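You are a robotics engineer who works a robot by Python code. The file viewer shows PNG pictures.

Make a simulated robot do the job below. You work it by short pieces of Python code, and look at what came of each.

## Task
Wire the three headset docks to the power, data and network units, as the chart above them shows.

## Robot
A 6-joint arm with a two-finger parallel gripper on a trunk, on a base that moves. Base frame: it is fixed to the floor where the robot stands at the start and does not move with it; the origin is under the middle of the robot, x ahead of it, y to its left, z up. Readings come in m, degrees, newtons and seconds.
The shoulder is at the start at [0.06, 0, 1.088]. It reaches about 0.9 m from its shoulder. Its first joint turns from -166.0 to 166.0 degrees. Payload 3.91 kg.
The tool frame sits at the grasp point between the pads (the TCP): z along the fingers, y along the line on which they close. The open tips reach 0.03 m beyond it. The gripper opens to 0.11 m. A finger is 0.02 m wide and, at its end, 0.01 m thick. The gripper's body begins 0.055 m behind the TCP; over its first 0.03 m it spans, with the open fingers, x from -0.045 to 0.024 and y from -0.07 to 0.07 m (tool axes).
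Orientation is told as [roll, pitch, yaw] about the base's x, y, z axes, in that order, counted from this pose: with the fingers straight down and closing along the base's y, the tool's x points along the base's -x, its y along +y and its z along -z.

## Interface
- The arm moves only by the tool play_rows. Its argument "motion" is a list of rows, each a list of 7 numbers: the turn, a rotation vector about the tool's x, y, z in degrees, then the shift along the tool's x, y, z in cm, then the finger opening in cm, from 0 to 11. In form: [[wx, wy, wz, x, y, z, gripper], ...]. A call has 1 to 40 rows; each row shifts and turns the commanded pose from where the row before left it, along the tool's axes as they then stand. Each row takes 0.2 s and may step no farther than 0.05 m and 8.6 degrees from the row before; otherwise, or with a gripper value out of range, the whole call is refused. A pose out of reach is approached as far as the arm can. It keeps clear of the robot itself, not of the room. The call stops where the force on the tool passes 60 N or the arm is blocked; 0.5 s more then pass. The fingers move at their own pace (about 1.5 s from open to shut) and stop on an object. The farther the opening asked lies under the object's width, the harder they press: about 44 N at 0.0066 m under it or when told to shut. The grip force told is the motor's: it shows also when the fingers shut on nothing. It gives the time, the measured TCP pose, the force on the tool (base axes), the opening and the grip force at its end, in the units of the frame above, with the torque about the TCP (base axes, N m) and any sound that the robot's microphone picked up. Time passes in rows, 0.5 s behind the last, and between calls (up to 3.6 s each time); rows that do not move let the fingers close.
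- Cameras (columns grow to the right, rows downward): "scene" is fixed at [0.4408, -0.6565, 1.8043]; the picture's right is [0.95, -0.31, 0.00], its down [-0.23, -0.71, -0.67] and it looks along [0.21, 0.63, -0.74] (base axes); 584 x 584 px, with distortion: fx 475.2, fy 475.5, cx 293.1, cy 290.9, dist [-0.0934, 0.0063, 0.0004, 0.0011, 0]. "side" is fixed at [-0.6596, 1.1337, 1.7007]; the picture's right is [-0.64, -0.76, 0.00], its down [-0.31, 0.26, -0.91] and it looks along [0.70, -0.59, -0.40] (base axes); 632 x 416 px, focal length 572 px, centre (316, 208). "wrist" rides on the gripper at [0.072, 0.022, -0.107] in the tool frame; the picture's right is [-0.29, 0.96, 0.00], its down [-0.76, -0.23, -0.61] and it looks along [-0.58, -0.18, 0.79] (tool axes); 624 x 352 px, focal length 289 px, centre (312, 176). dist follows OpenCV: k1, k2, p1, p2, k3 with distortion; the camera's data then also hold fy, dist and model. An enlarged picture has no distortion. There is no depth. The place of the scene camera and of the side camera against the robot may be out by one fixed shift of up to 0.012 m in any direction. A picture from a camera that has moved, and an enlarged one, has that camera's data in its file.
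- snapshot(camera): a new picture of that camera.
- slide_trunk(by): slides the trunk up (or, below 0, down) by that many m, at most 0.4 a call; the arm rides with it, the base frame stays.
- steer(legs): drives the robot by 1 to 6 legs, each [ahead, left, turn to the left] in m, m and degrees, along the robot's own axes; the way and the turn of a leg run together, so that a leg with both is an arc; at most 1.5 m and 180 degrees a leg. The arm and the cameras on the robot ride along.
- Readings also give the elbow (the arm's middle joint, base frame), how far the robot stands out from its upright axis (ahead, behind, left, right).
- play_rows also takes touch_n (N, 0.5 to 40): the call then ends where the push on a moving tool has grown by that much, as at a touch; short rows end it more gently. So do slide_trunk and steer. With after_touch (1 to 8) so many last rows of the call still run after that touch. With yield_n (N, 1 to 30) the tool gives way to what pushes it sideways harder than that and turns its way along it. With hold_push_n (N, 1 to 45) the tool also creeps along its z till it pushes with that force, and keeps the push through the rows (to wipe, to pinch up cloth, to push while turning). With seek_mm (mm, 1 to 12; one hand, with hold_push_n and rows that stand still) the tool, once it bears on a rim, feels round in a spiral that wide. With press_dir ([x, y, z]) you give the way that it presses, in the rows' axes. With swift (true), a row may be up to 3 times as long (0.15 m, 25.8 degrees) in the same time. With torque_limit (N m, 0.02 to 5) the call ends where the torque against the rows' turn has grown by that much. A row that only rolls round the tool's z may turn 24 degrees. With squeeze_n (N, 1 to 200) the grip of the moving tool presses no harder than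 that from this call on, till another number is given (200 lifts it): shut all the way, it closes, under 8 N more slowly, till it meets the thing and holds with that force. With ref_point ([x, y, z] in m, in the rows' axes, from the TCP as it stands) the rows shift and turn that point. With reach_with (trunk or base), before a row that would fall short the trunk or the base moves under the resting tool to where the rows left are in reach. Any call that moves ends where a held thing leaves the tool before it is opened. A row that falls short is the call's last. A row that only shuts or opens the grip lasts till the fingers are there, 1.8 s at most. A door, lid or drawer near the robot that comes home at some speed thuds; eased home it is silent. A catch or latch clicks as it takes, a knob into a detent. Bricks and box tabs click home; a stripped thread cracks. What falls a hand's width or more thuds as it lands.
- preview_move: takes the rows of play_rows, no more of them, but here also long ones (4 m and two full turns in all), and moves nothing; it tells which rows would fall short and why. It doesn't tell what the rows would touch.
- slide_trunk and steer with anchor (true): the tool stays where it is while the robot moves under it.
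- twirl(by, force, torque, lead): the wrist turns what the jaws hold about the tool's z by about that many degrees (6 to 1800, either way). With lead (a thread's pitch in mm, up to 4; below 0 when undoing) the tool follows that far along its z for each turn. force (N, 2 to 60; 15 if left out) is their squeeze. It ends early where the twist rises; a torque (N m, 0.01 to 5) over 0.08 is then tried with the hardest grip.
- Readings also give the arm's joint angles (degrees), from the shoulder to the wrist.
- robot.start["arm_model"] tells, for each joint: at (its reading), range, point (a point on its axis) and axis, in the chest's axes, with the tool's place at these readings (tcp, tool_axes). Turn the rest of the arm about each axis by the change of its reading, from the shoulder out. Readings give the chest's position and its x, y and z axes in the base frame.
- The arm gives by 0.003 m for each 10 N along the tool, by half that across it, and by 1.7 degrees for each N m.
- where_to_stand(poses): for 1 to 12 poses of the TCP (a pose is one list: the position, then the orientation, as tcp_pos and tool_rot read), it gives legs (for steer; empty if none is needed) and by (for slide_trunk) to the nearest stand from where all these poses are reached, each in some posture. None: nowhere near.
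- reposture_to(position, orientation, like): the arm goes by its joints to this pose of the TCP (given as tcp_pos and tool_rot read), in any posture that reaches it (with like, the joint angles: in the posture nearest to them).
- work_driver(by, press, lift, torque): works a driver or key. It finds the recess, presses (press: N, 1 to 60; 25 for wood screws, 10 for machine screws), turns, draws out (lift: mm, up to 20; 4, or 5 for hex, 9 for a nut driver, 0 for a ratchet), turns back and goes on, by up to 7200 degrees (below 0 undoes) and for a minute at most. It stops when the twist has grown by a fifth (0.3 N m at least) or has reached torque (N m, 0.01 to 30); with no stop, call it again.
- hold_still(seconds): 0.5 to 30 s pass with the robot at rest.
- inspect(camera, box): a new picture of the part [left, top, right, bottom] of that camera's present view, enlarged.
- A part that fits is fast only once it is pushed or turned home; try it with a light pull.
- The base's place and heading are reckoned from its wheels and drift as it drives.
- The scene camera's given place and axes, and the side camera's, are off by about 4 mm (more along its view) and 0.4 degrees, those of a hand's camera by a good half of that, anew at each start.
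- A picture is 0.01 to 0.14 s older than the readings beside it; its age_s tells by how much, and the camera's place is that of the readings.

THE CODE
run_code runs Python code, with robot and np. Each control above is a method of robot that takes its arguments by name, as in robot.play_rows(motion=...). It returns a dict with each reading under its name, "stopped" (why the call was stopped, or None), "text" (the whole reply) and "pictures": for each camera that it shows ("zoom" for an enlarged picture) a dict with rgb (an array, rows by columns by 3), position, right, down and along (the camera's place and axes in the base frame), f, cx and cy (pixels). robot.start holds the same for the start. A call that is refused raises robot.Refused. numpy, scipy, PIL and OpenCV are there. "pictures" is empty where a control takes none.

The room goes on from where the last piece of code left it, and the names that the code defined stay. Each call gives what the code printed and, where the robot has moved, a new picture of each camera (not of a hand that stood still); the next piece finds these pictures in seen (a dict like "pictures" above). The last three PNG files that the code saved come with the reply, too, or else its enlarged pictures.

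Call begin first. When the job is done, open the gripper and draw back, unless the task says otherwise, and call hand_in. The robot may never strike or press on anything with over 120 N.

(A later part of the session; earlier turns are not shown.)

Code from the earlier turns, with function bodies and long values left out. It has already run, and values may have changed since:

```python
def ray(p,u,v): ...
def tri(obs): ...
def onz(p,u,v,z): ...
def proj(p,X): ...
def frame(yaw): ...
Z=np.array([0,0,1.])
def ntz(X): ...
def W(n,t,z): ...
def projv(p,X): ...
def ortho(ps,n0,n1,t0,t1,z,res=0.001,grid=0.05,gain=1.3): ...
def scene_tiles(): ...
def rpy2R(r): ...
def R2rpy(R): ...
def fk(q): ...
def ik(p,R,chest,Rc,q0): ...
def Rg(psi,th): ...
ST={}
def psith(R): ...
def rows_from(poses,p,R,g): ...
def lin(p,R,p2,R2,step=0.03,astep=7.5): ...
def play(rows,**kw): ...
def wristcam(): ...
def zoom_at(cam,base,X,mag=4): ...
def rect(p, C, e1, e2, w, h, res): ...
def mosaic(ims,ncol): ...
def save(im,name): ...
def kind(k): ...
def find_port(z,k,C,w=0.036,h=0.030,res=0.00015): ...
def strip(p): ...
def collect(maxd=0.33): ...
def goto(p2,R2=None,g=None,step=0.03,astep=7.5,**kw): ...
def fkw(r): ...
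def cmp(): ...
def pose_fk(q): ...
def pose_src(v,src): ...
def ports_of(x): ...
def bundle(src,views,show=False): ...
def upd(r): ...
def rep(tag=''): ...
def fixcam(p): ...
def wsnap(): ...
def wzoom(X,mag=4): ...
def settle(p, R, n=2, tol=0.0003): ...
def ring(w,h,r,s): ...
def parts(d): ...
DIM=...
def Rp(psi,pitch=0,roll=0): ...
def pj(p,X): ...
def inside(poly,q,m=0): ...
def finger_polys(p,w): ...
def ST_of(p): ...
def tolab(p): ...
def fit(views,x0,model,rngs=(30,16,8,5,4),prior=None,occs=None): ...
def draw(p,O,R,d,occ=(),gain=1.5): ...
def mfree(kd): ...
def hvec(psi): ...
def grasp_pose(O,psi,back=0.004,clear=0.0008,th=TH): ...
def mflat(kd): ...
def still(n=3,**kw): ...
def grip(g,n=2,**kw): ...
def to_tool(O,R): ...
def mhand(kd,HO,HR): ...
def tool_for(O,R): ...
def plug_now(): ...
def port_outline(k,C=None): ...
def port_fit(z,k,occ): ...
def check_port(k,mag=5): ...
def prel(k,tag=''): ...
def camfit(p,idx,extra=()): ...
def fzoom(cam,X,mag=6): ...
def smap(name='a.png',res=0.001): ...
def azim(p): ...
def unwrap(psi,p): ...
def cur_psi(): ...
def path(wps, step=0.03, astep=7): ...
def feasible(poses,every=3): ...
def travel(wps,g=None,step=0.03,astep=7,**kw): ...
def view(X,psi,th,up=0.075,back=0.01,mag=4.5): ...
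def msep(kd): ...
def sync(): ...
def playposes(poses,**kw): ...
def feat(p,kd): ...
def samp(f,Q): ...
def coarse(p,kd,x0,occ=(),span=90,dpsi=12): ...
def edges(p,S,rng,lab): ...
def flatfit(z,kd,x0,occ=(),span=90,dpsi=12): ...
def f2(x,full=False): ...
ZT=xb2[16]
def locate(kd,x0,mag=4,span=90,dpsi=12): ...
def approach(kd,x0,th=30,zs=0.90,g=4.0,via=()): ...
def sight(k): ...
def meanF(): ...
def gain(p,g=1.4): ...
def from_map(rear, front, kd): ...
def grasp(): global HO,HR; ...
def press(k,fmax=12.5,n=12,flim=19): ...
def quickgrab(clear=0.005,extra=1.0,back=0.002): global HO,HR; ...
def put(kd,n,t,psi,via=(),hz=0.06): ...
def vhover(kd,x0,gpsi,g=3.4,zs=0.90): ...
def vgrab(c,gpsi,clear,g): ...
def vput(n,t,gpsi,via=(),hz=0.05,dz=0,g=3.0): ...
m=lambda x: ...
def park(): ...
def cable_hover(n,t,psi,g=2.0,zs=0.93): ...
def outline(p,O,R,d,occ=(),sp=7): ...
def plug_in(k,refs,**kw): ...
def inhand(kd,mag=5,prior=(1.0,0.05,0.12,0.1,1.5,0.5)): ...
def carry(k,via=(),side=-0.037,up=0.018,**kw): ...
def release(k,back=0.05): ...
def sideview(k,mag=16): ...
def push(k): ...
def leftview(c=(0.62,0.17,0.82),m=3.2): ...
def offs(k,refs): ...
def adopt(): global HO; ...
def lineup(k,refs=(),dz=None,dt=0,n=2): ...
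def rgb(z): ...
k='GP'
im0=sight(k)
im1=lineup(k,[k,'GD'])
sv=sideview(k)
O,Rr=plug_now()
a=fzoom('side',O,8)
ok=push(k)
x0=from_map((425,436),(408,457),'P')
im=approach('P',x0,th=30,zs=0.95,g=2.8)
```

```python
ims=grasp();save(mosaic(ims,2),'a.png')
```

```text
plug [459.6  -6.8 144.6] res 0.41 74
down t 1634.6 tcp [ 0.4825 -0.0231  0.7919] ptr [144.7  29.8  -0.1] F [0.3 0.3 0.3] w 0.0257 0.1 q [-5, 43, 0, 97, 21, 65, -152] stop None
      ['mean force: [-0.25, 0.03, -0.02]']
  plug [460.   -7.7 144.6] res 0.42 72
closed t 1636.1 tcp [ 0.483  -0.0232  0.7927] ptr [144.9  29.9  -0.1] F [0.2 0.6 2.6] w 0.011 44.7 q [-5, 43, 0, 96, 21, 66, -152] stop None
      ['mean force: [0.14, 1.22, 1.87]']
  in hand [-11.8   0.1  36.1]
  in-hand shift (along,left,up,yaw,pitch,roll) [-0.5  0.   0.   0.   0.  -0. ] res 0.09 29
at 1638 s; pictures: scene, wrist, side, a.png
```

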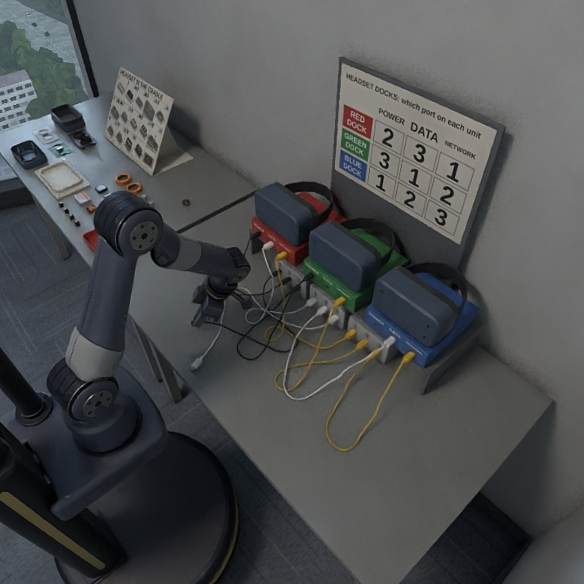

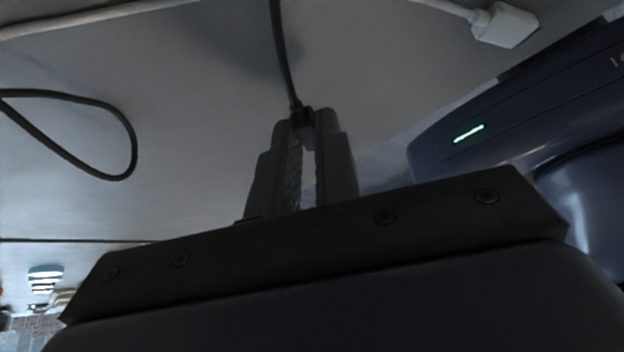

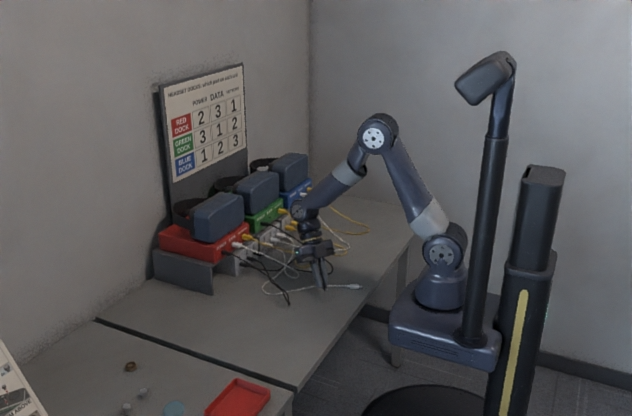

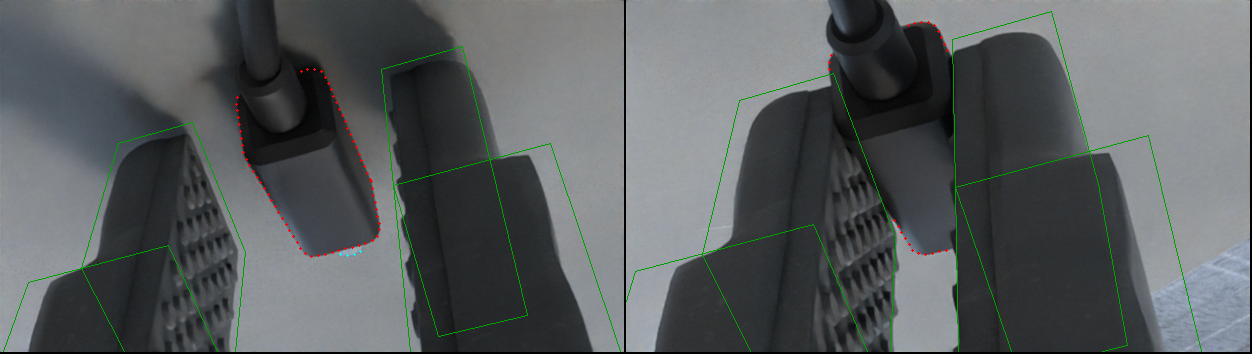

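```python
travel([(W(0.44,-0.04,0.85),135,18),(W(0.41,-0.14,0.86),115,10),(W(0.41,-0.30,0.87),70,10),(W(0.45,-0.40,0.90),30,12)],step=0.012,astep=4,touch_n=4);rep('right')
z=robot.inspect(camera='scene',box=[205,265,385,445])['pictures']['zoom'];save(z['rgb'],'b.png')
z=fzoom('side',W(0.58,-0.22,0.82),3.2);save(z['rgb'],'a.png')
```

```text
right t 1655.6 tcp [ 0.4521 -0.4004  0.9006] ptr [30.5 11.9 -0.2] F [ 0.7  0.4 -0.9] w 0.011 43.9 q [49, 26, 0, 95, 14, 57, -86] stop None
at 1656 s; pictures: scene, wrist, side, b.png, a.png
```

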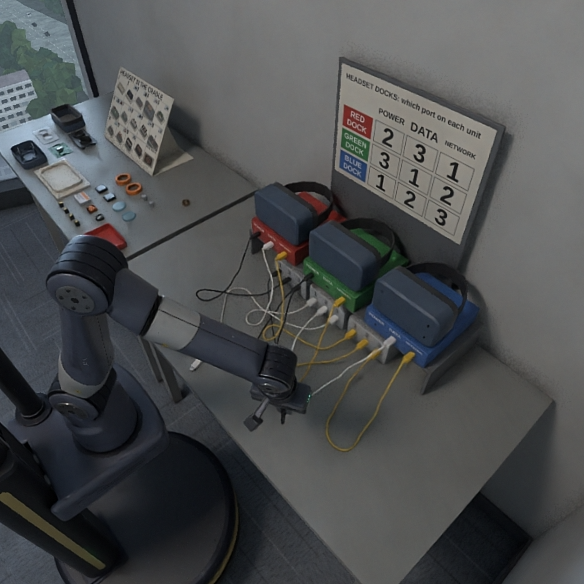

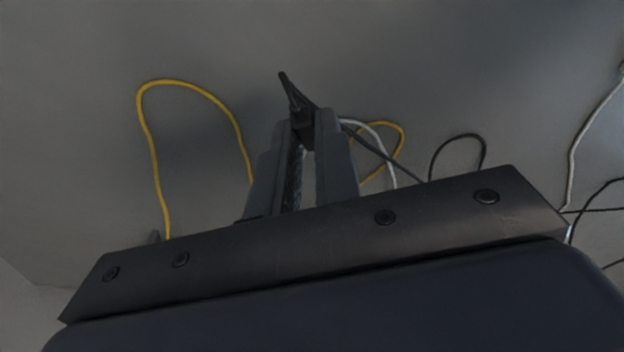

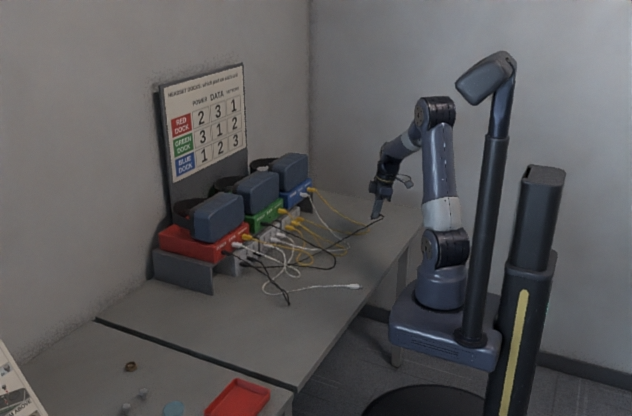

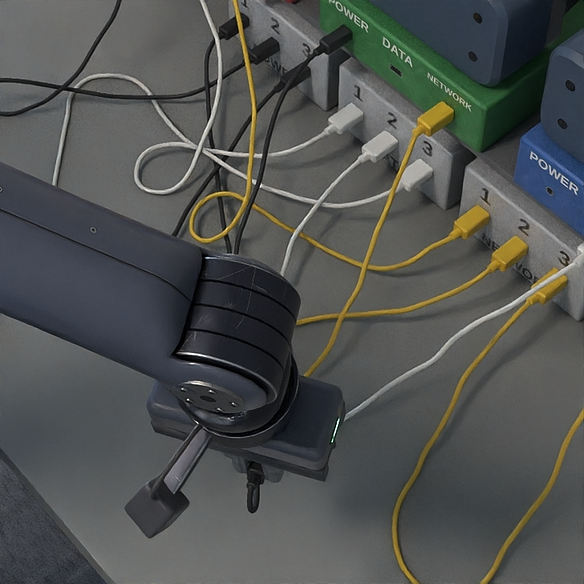

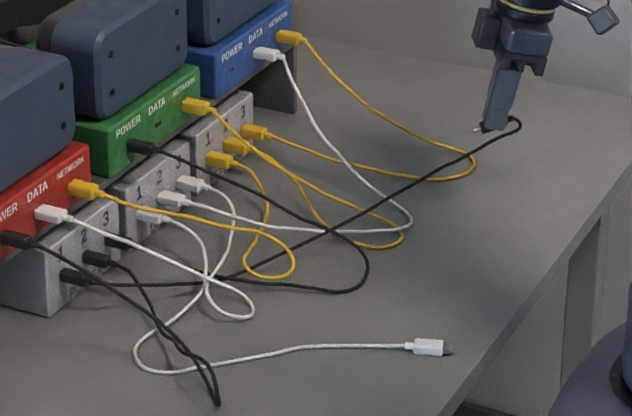

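```python
travel([(W(0.54,-0.385,0.93),10,18),(W(0.63,-0.385,0.95),0,25)],step=0.012,astep=4,touch_n=4);rep('near')
assert not ST['short']
k='BP';carry(k,touch_n=4,up=0.022);im0=sight(k)
z=fzoom('side',W(0.66,-0.25,0.83),3.6);save(z['rgb'],'a.png');save(im0,'b.png')
```

```text
near t 1663.5 tcp [ 0.6316 -0.3832  0.9516] ptr [ 0.4 25.1 -0.3] F [-0.4 -0.2  0.6] w 0.011 44.2 q [34, 33, 0, 77, 18, 50, -43] stop None
at port t 1668.7 tcp [ 0.6887 -0.4128  0.9332] ptr [ 0.2 30.2 -0. ] F [ 0.  -0.9  0.2] w 0.011 44.2 q [34, 42, 0, 68, 22, 47, -46] stop None
      ['mean force: [-0.27, 0.22, -0.3]']
  port BP seen-model mm [ 0.   -0.09 -0.02] area 32.7
at 1669 s; pictures: scene, wrist, side, a.png, b.png
```

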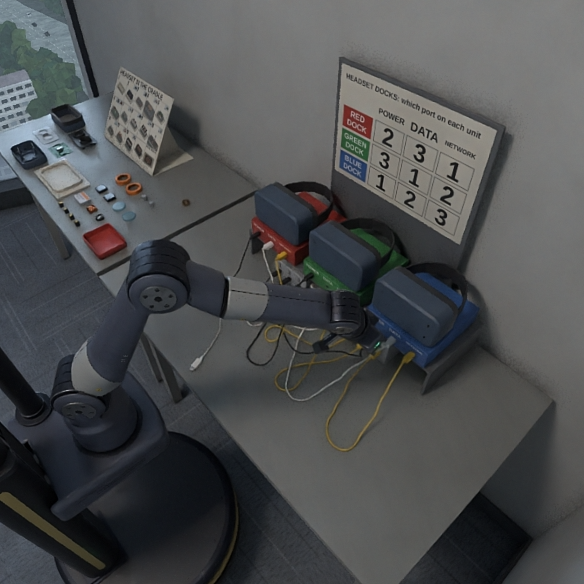

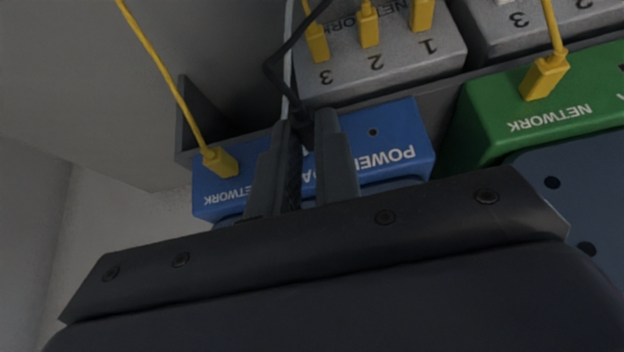

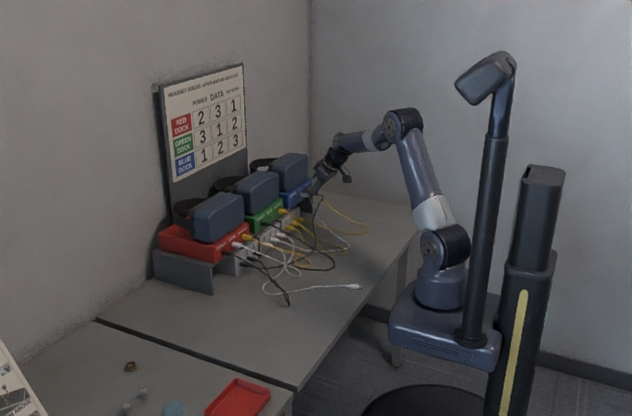

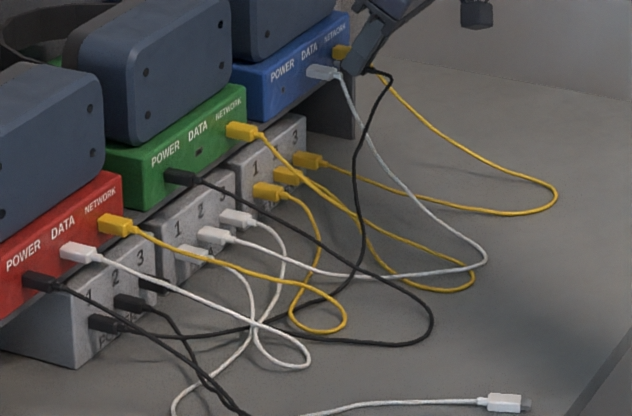

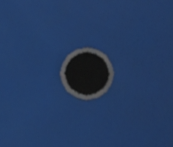

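```python
im1=lineup(k,[k])
save(mosaic([im1,check_port(k)[1]],2),'b.png')
O,Rr=plug_now();a=fzoom('side',O,8);save(draw(a,O,Rr,DIM['P']),'a.png')
```

```text
lined plug-port mm [-14.1   0.9   0.5] F [-0.6 -0.4 -0.3] M [-0.01  0.04 -0.02] w 0.011 ['mean force: [0.39, -0.15, -0.06]']
  in-hand shift (along,left,up,yaw,pitch,roll) [-0.3  0.  -0.1  0.  -0.6 -0.1] res 0.3 23
  no reference seen
  plug - port by sight [-14.08   0.95   0.49]
  no reference seen
  plug - port by sight [-14.1    0.11   1.14]
port BP seen minus model (left,up) mm None 0 plug-port [-14.2  -0.1  -0.4]
at 1675 s; pictures: scene, wrist, side, b.png, a.png
```

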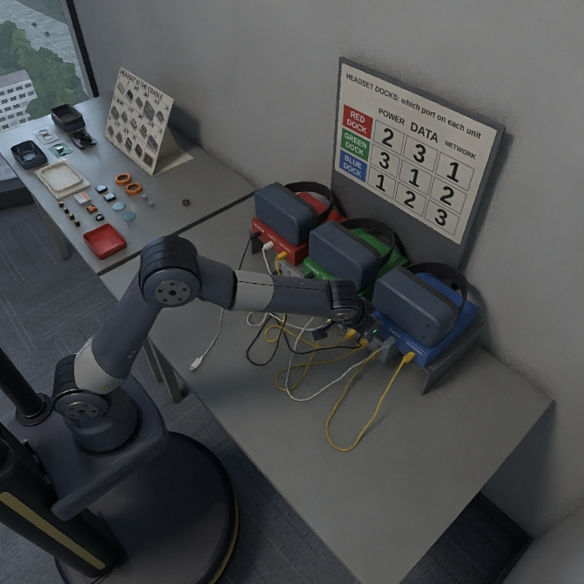

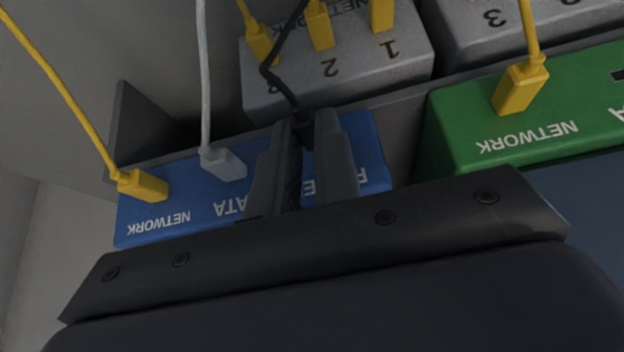

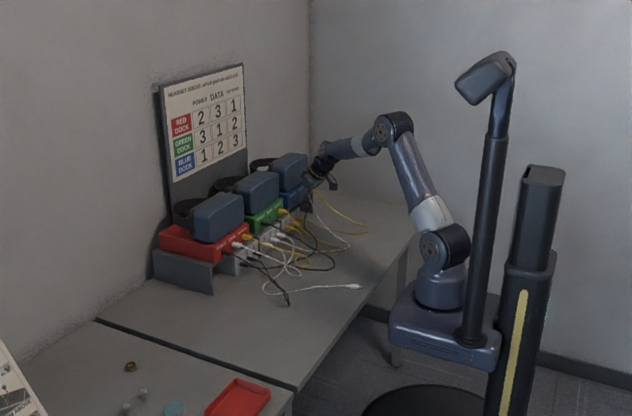

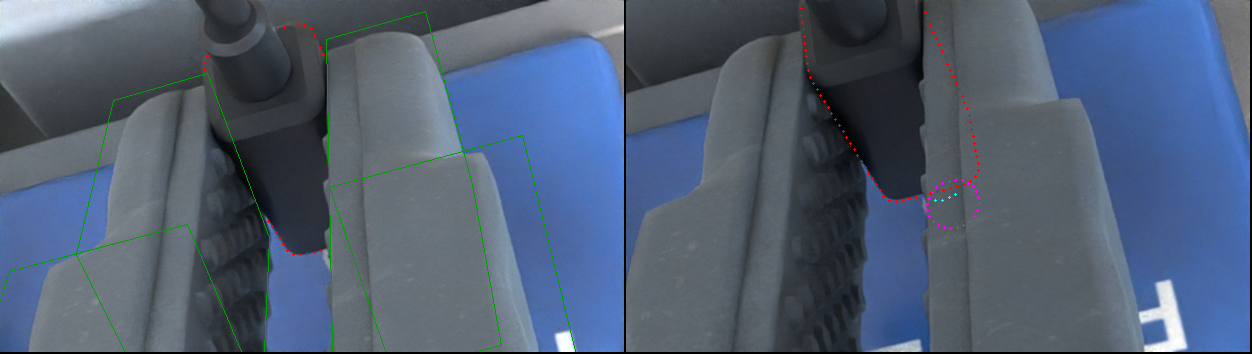

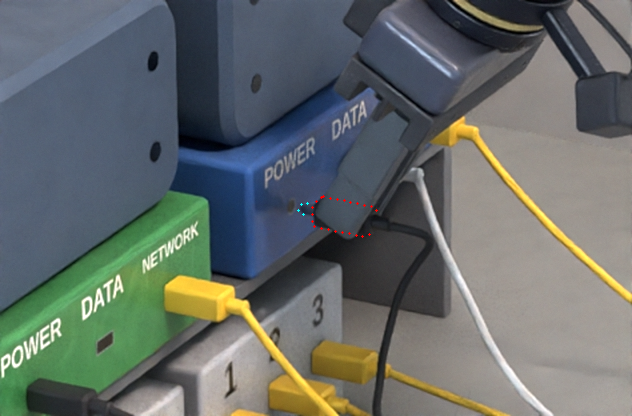

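```python
goto(ST['cp']+0.0002*Z);still(1)
ok=push(k);print(ok)
if ok:
    im=release(k);save(im,'b.png');park();smap()
```

```text
RESYNC stopped in row 10: the force on the tool changed by as much  [-0.0034  0.0003 -0.0002] 0.4
in plug-port mm [-6.2 -0.2 -0.4] F [ 0.7  0.6 -0.3] M [0.02 0.02 0.05] w 0.011 ['stopped in row 10: the force on the tool changed by as much as was asked; the commanded po']
   -5.4mm -2/1/-1N | -4.1mm -7/2/-1N | -3.7mm -8/1/-0N | -2.8mm -10/2/0N | -0.4mm -8/2/-0N SNAP | 0.5mm -8/1/0N | 1.2mm -10/2/-0N | 1.5mm -15/3/0N
True
pull plug-port mm [-0.4 -0.   0.6] F [ 6.   1.1 -0.7] M [ 0.01 -0.09  0.03] w 0.011 ['mean force: [5.4, 2.77, -0.47]']
at 1697 s; pictures: scene, wrist, side, b.png, a.png
```

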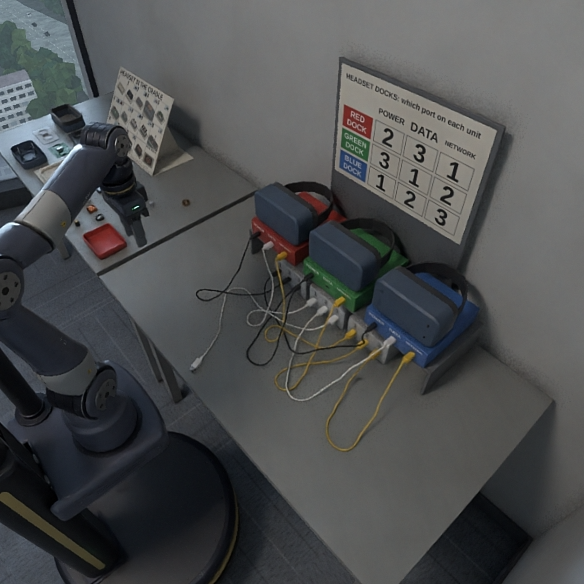

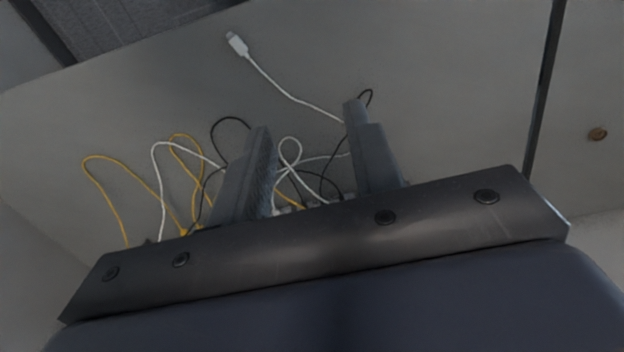

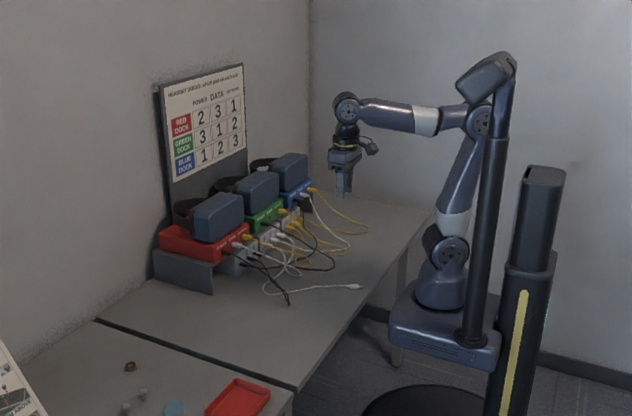

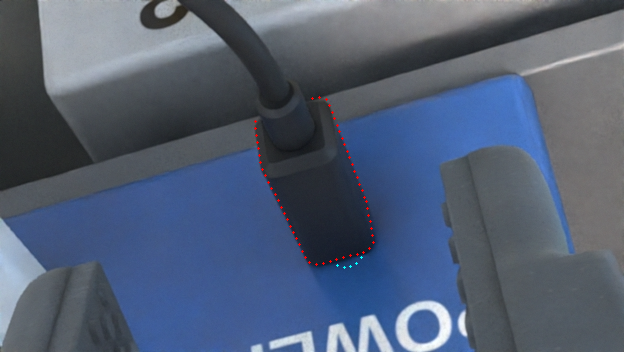

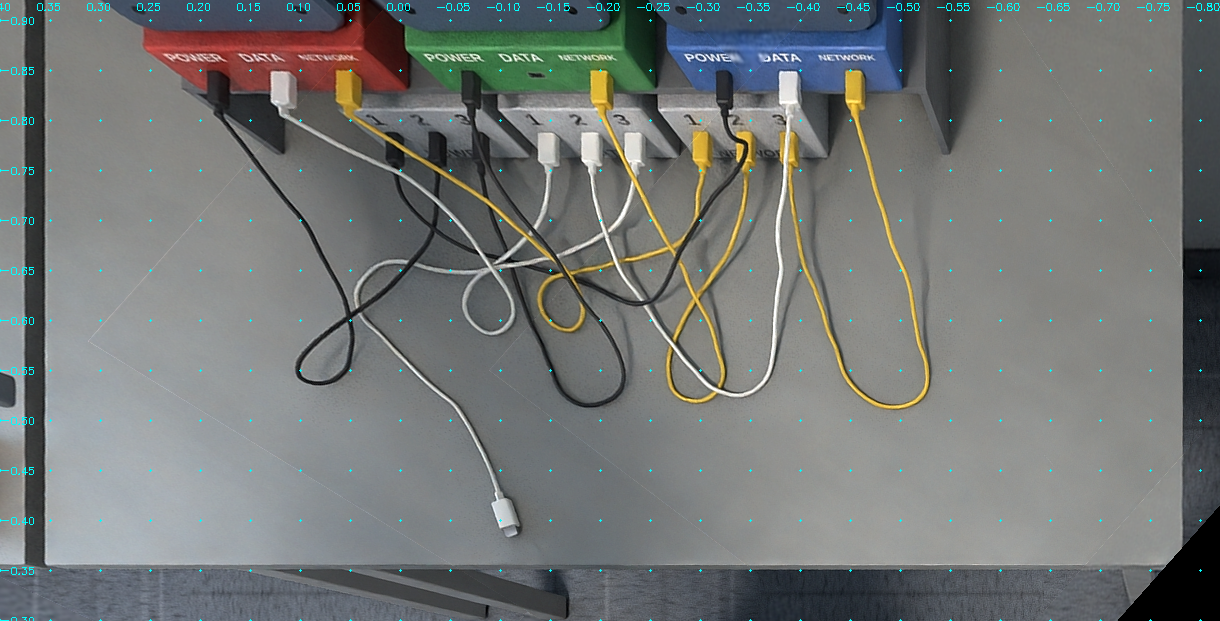

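```python
x0=from_map((501,500),(510,527),'D');print(x0)
z,c=vhover('D',x0,x0[2]+180,g=3.4,zs=0.95)
x,q,im=locate('D',x0,3.5);save(im,'a.png');W2x=x.copy()
```

```text
[ 393.503  -109.8323 -161.5651]
hover t 1701.7 tcp [ 0.4077 -0.1071  0.828 ] ptr [18.5  0.4 -0.3] F [ 0.3 -0.3 -0.2] w 0.0336 0.1 q [-3, 17, 0, 125, 0, 38, -15] stop None
      ['mean force: [0.23, -0.01, 0.01]']
  plug [ 393.5 -108.6 -160.4] res 0.49 80
at 1702 s; pictures: scene, wrist, side, a.png
```

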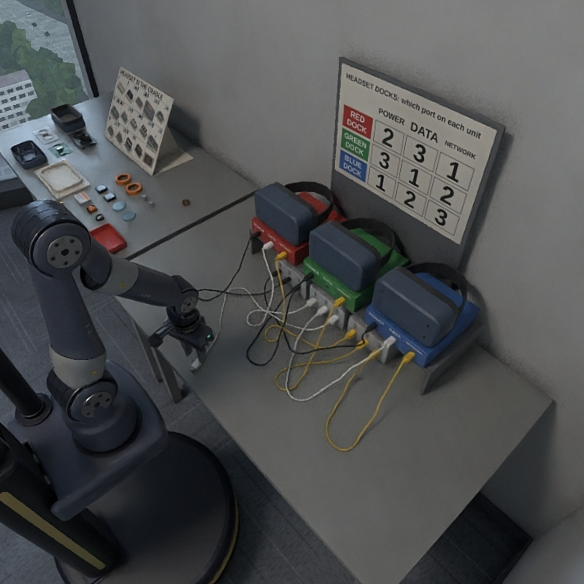

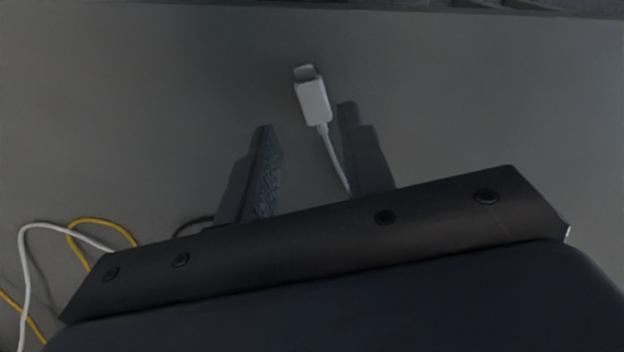

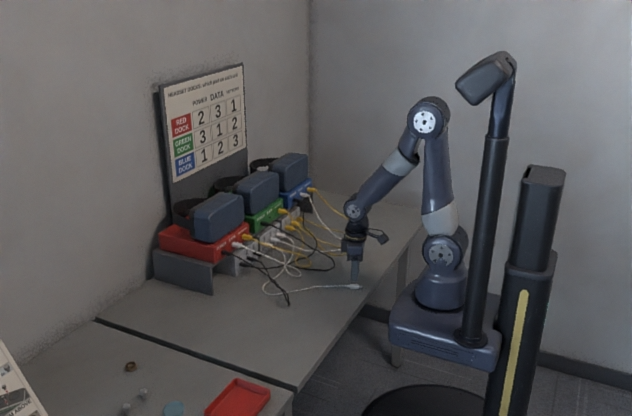

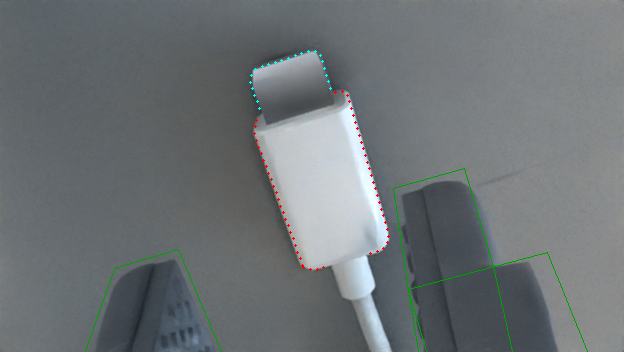

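```python
c=mflat('D')(W2x)[0]-0.012*hvec(W2x[2])
vgrab(c,W2x[2]+180,0.001,3.0)
vput(0.425,-0.16,68,via=[(W(0.41,-0.11,0.81),25,0)],hz=0.02,g=3.0)
still();sync()
x0=np.r_[425+12*np.cos(np.radians(-112)),-160+12*np.sin(np.radians(-112)),-112]
x,q,im=locate('D',x0,3.5);save(im,'b.png');W2x=x.copy()
a=fzoom('side',W(0.425,-0.16,ZT+0.005),8);save(draw(a,*mflat('D')(W2x)),'a.png')
```

```text
down t 1705.5 tcp [ 0.4052 -0.1045  0.7913] ptr [19.4 -0.1  0.1] F [-0.9  0.5  0.4] w 0.0297 0.1 q [-3, 24, 0, 126, 0, 30, -16] stop None
closed t 1707.2 tcp [ 0.4052 -0.1046  0.7918] ptr [19.7 -0.1  0.1] F [-0.1 -0.5  0.3] w 0.0155 44.9 q [-3, 24, 0, 126, 0, 30, -16] stop None
      ['mean force: [0.03, 0.34, -0.14]']
put t 1713.4 tcp [ 0.4263 -0.1586  0.7928] ptr [68.3 -0.2  0.1] F [-0.1  0.6 -0.3] w 0.0308 0.0 q [8, 26, 0, 122, 0, 32, -76] stop None
      ['mean force: [0.22, -0.15, 0.06]']
  plug [ 420.6 -170.1 -117.7] res 0.52 74
at 1716 s; pictures: scene, wrist, side, b.png, a.png
```

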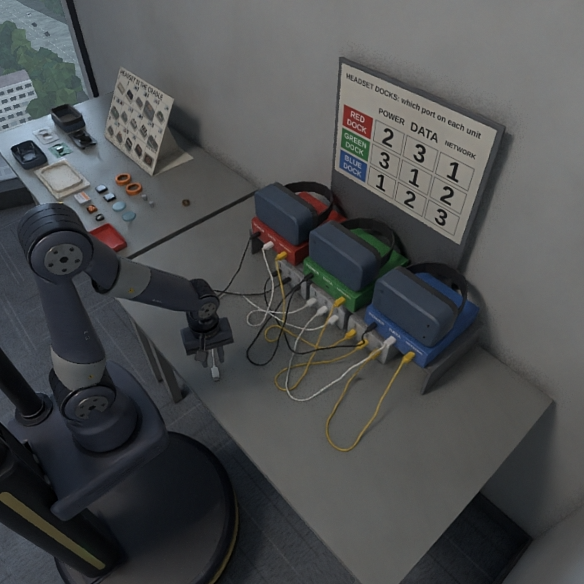

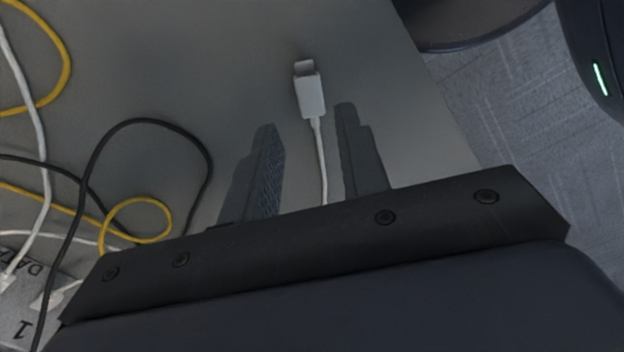

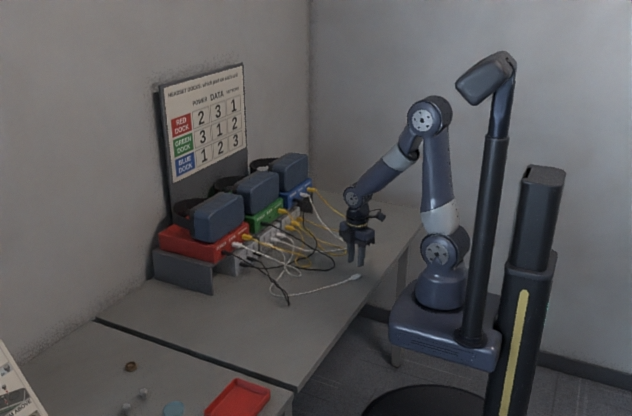

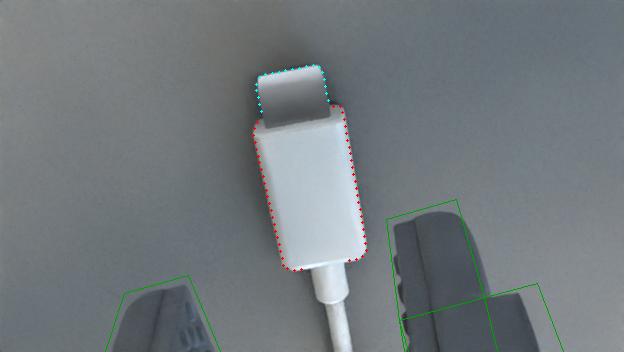

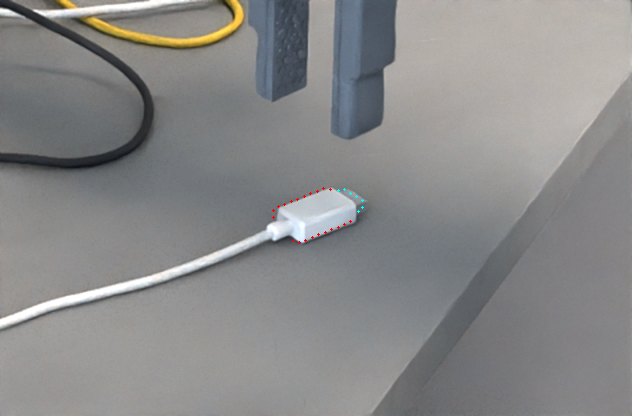

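```python
im=approach('D',W2x,th=30,zs=0.90,g=3.2);save(im,'b.png')
ims=grasp();save(mosaic(ims,2),'a.png')
```

```text
hover t 1723.8 tcp [ 0.4313 -0.1457  0.8279] ptr [-117.9   29.9   -0.2] F [-0.3 -0.9  0.8] w 0.0317 0.0 q [-11, 30, 0, 112, -26, 61, 146] stop None
      ['mean force: [-0.18, 0.09, -0.22]']
  plug [ 419.6 -170.5 -118. ] res 0.47 69
  plug [ 419.4 -170.  -118.4] res 0.55 78
down t 1728.2 tcp [ 0.4331 -0.1463  0.792 ] ptr [-118.4   30.1   -0.3] F [ 0.2 -0.4 -0.3] w 0.0307 0.1 q [-10, 36, 0, 112, -28, 56, 150] stop None
      ['mean force: [-0.02, -0.24, 0.55]']
  plug [ 419.8 -170.  -118.2] res 0.46 72
closed t 1730.5 tcp [ 0.4322 -0.1458  0.7924] ptr [-118.4   30.1   -0.4] F [0.3 1.  1.2] w 0.0158 44.2 q [-10, 36, 0, 112, -28, 56, 150] stop None
      ['mean force: [0.01, 0.82, 1.08]']
  in hand [-11.    0.1  36.7]
  in-hand shift (along,left,up,yaw,pitch,roll) [-0.2 -0.   0.   0.  -1.4  0.2] res 0.22 34
at 1732 s; pictures: scene, wrist, side, b.png, a.png
```

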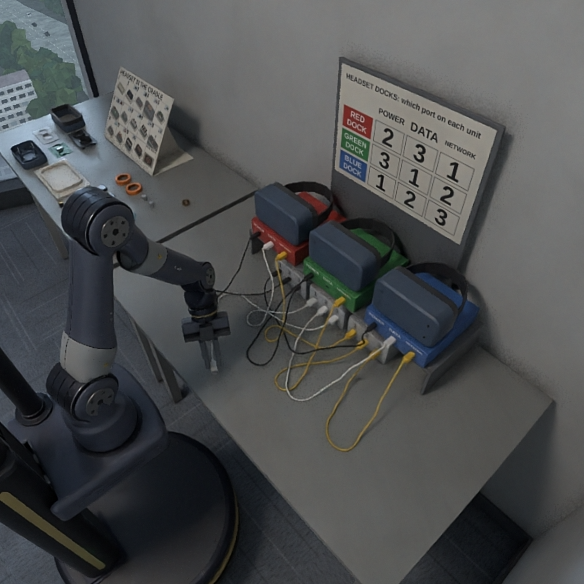

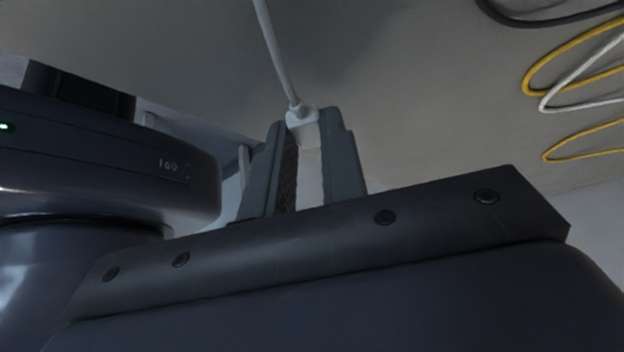

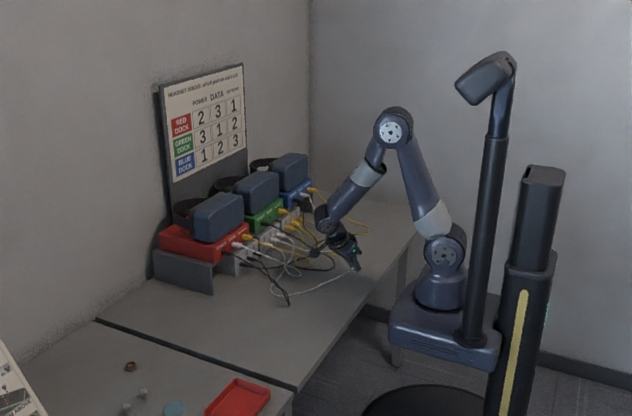

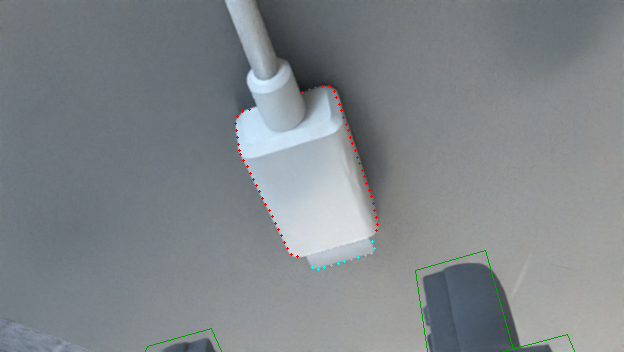

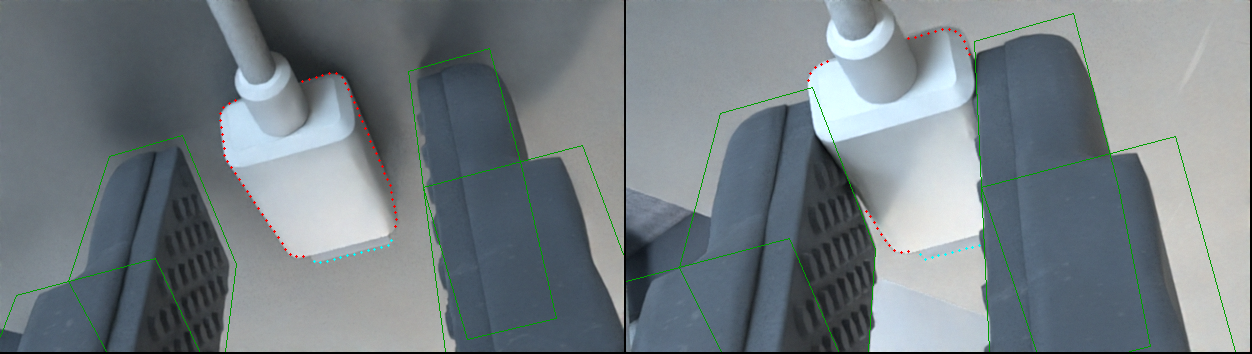

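```python
travel([(W(0.42,-0.14,0.90),-105,18),(W(0.41,-0.10,1.06),-70,10)],step=0.012,astep=4,touch_n=4);rep('high')
z=robot.inspect(camera='scene',box=[215,260,345,370])['pictures']['zoom'];save(z['rgb'],'b.png')
z=fzoom('side',W(0.64,-0.10,0.82),4.5);save(z['rgb'],'a.png')
```

```text
high t 1743.0 tcp [ 0.4105 -0.1005  1.0589] ptr [-70.    9.8  -0.2] F [ 0.1 -0.5  0.1] w 0.0158 43.9 q [-12, -7, 0, 101, -10, 85, 83] stop None
at 1743 s; pictures: scene, wrist, side, b.png, a.png
```

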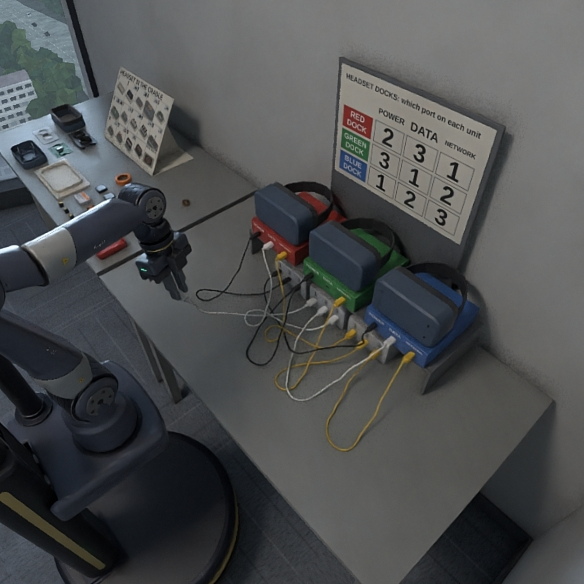

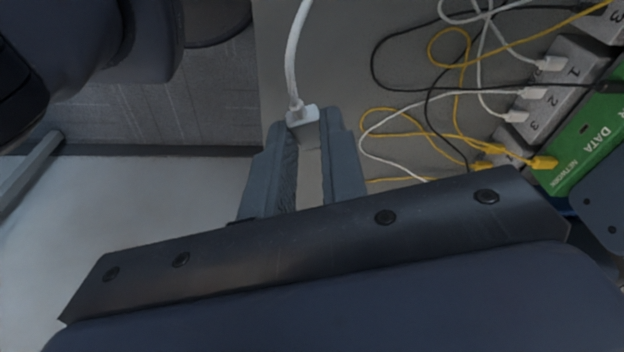

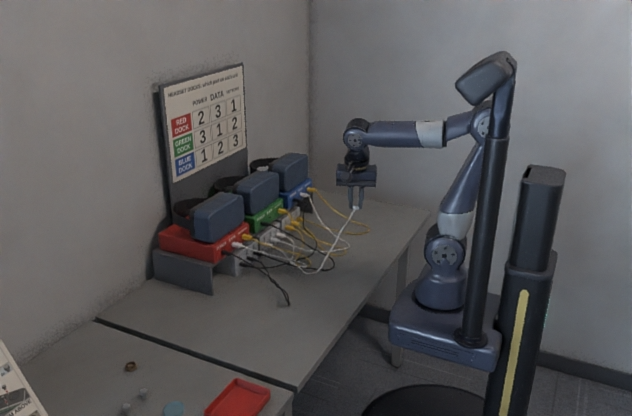

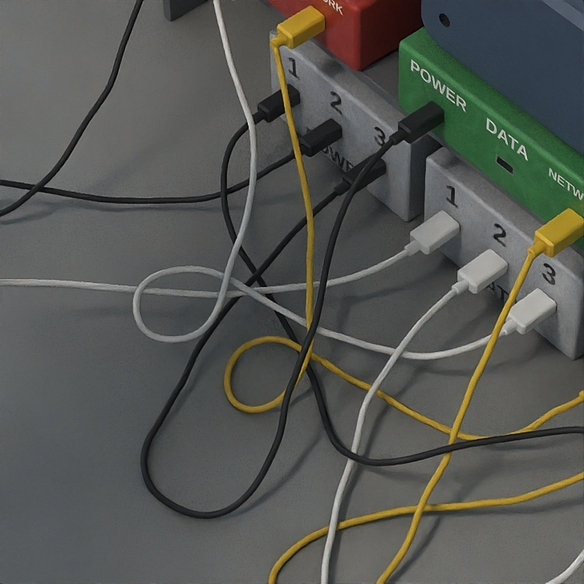

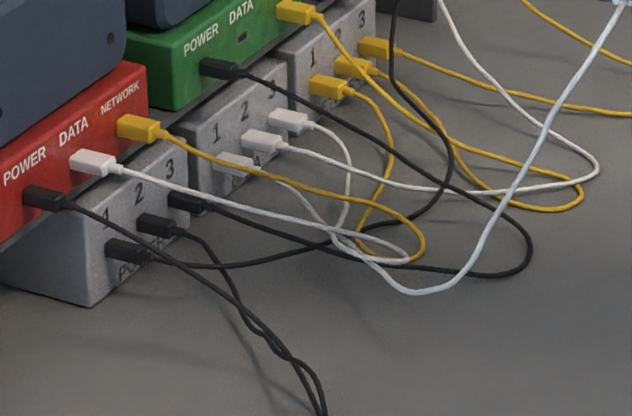

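```python
travel([(W(0.52,-0.15,1.05),-30,15),(W(0.62,-0.21,1.01),0,22)],step=0.012,astep=4,touch_n=4);rep('near')
assert not ST['short']
k='GD';carry(k,touch_n=4,up=0.022);im0=sight(k);im1=lineup(k,[k])
save(mosaic([im0,im1,check_port(k)[1]],2),'b.png')
O,Rr=plug_now();a=fzoom('side',O,8);save(draw(a,O,Rr,DIM['D']),'a.png')
```

```text
near t 1753.8 tcp [ 0.6203 -0.2101  1.0092] ptr [ 0.2 21.7 -0. ] F [-0.  -0.1  0.1] w 0.0158 44.1 q [13, 19, 0, 85, 6, 54, -15] stop None
at port t 1760.2 tcp [ 0.6858 -0.2463  0.9328] ptr [ 0.1 29.9  0. ] F [ 0.4  0.  -0.3] w 0.0158 43.9 q [16, 32, 0, 84, 14, 36, -25] stop None
      ['mean force: [-0.54, 0.08, -0.18]']
  port GD seen-model mm [-0.   -0.26 -0.31] area 72.8
lined plug-port mm [-12.5  -0.1   0.5] F [-0.5  0.2  0. ] M [ 0.01 -0.    0.  ] w 0.0158 ['mean force: [0.0, 0.02, -0.42]']
  in-hand shift (along,left,up,yaw,pitch,roll) [-0.8 -0.   0.4 -0.7 -0.7 -0.3] res 0.44 42
  own port [0.   0.42 0.02] [2. 3.]
  plug - port by sight [-12.52  -0.5    0.53]
  own port [0.   0.44 0.09] [2. 3.]
  plug - port by sight [-12.52  -0.53   0.46]
port GD seen minus model (left,up) mm None 0 plug-port [-12.6   0.8   1.4]
at 1767 s; pictures: scene, wrist, side, b.png, a.png
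```

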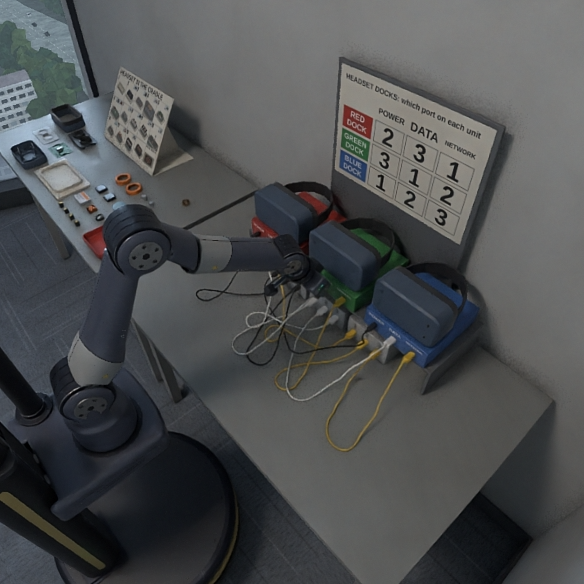

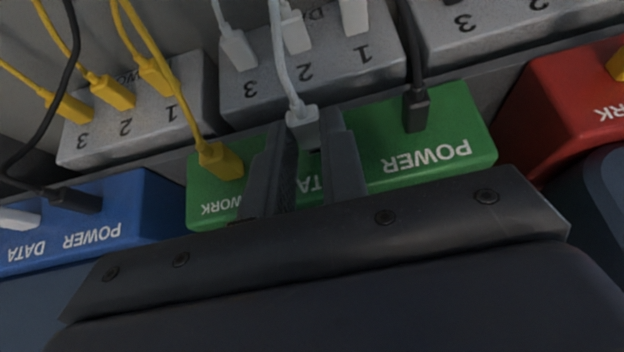

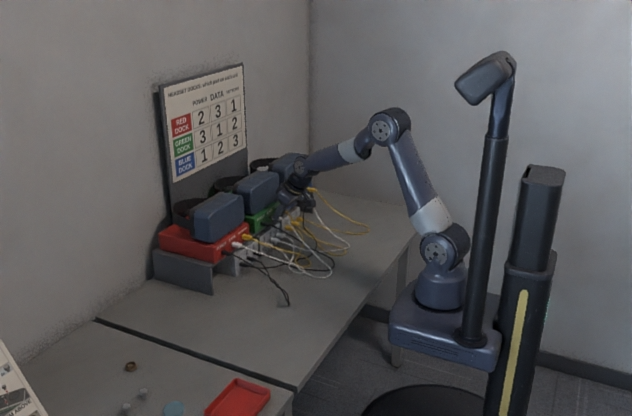

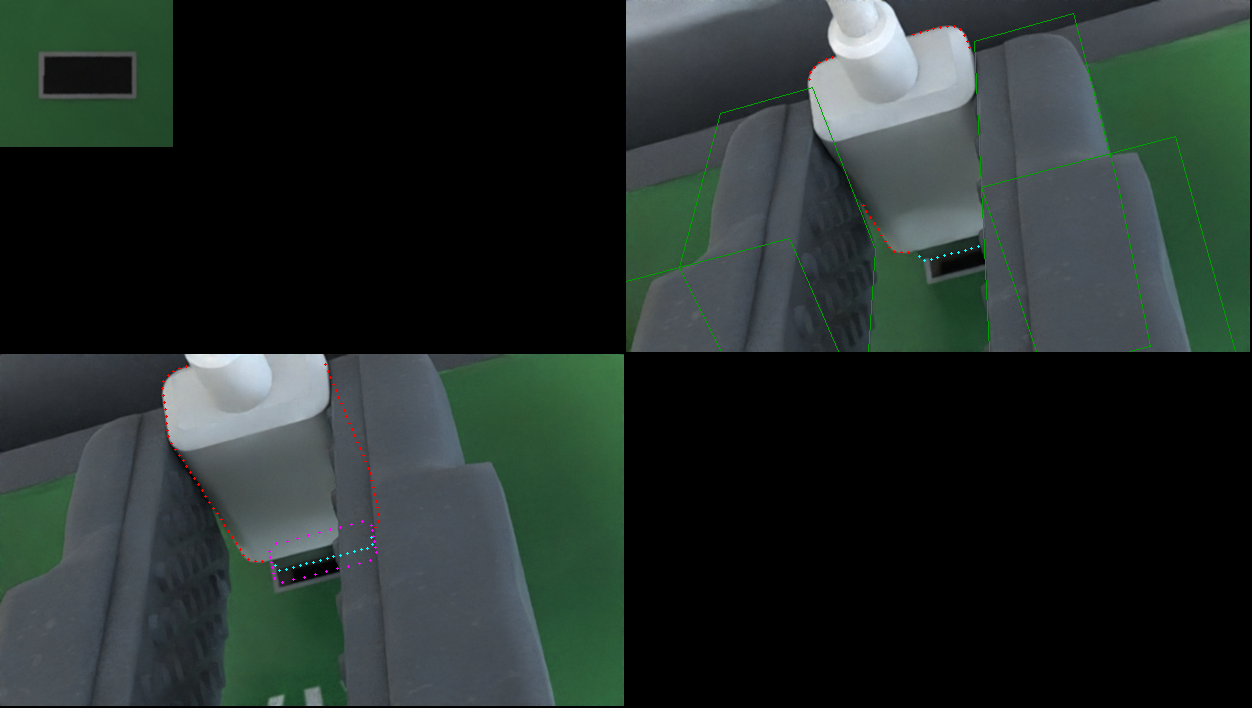

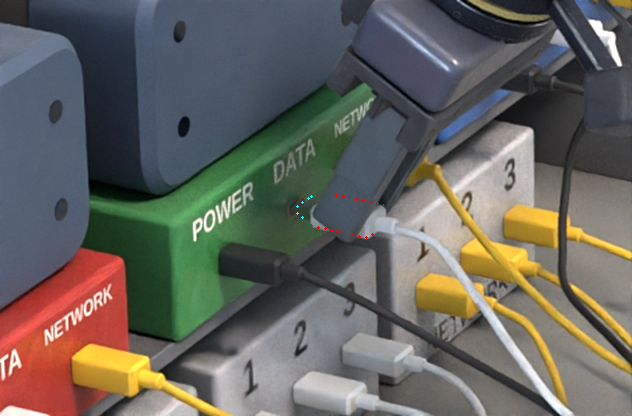

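```python
ok=push(k);print(ok)
if ok:
    im=release(k);save(im,'b.png');park();smap()
```

```text
RESYNC stopped in row 8: the force on the tool changed by as much a [-0.0029 -0.0007  0.0007] 0.6
in plug-port mm [-7.  -0.2  1.3] F [-1.3  1.2 -0.4] M [0.05 0.07 0.08] w 0.0158 ['stopped in row 8: the force on the tool changed by as much as was asked; the commanded pos']
   -6.7mm -4/1/-1N | -6.1mm -6/2/-1N | -5.0mm -7/2/-0N | -4.5mm -9/1/-0N | -3.5mm -10/2/-1N | -1.3mm -9/2/-1N SNAP | -0.2mm -11/2/-2N | 0.2mm -13/1/-1N
True
pull plug-port mm [-1.  -0.   1.2] F [ 3.8  0.6 -3. ] M [0.07 0.01 0.08] w 0.0158 ['mean force: [2.28, 3.12, -3.4]']
at 1787 s; pictures: scene, wrist, side, b.png, a.png
```

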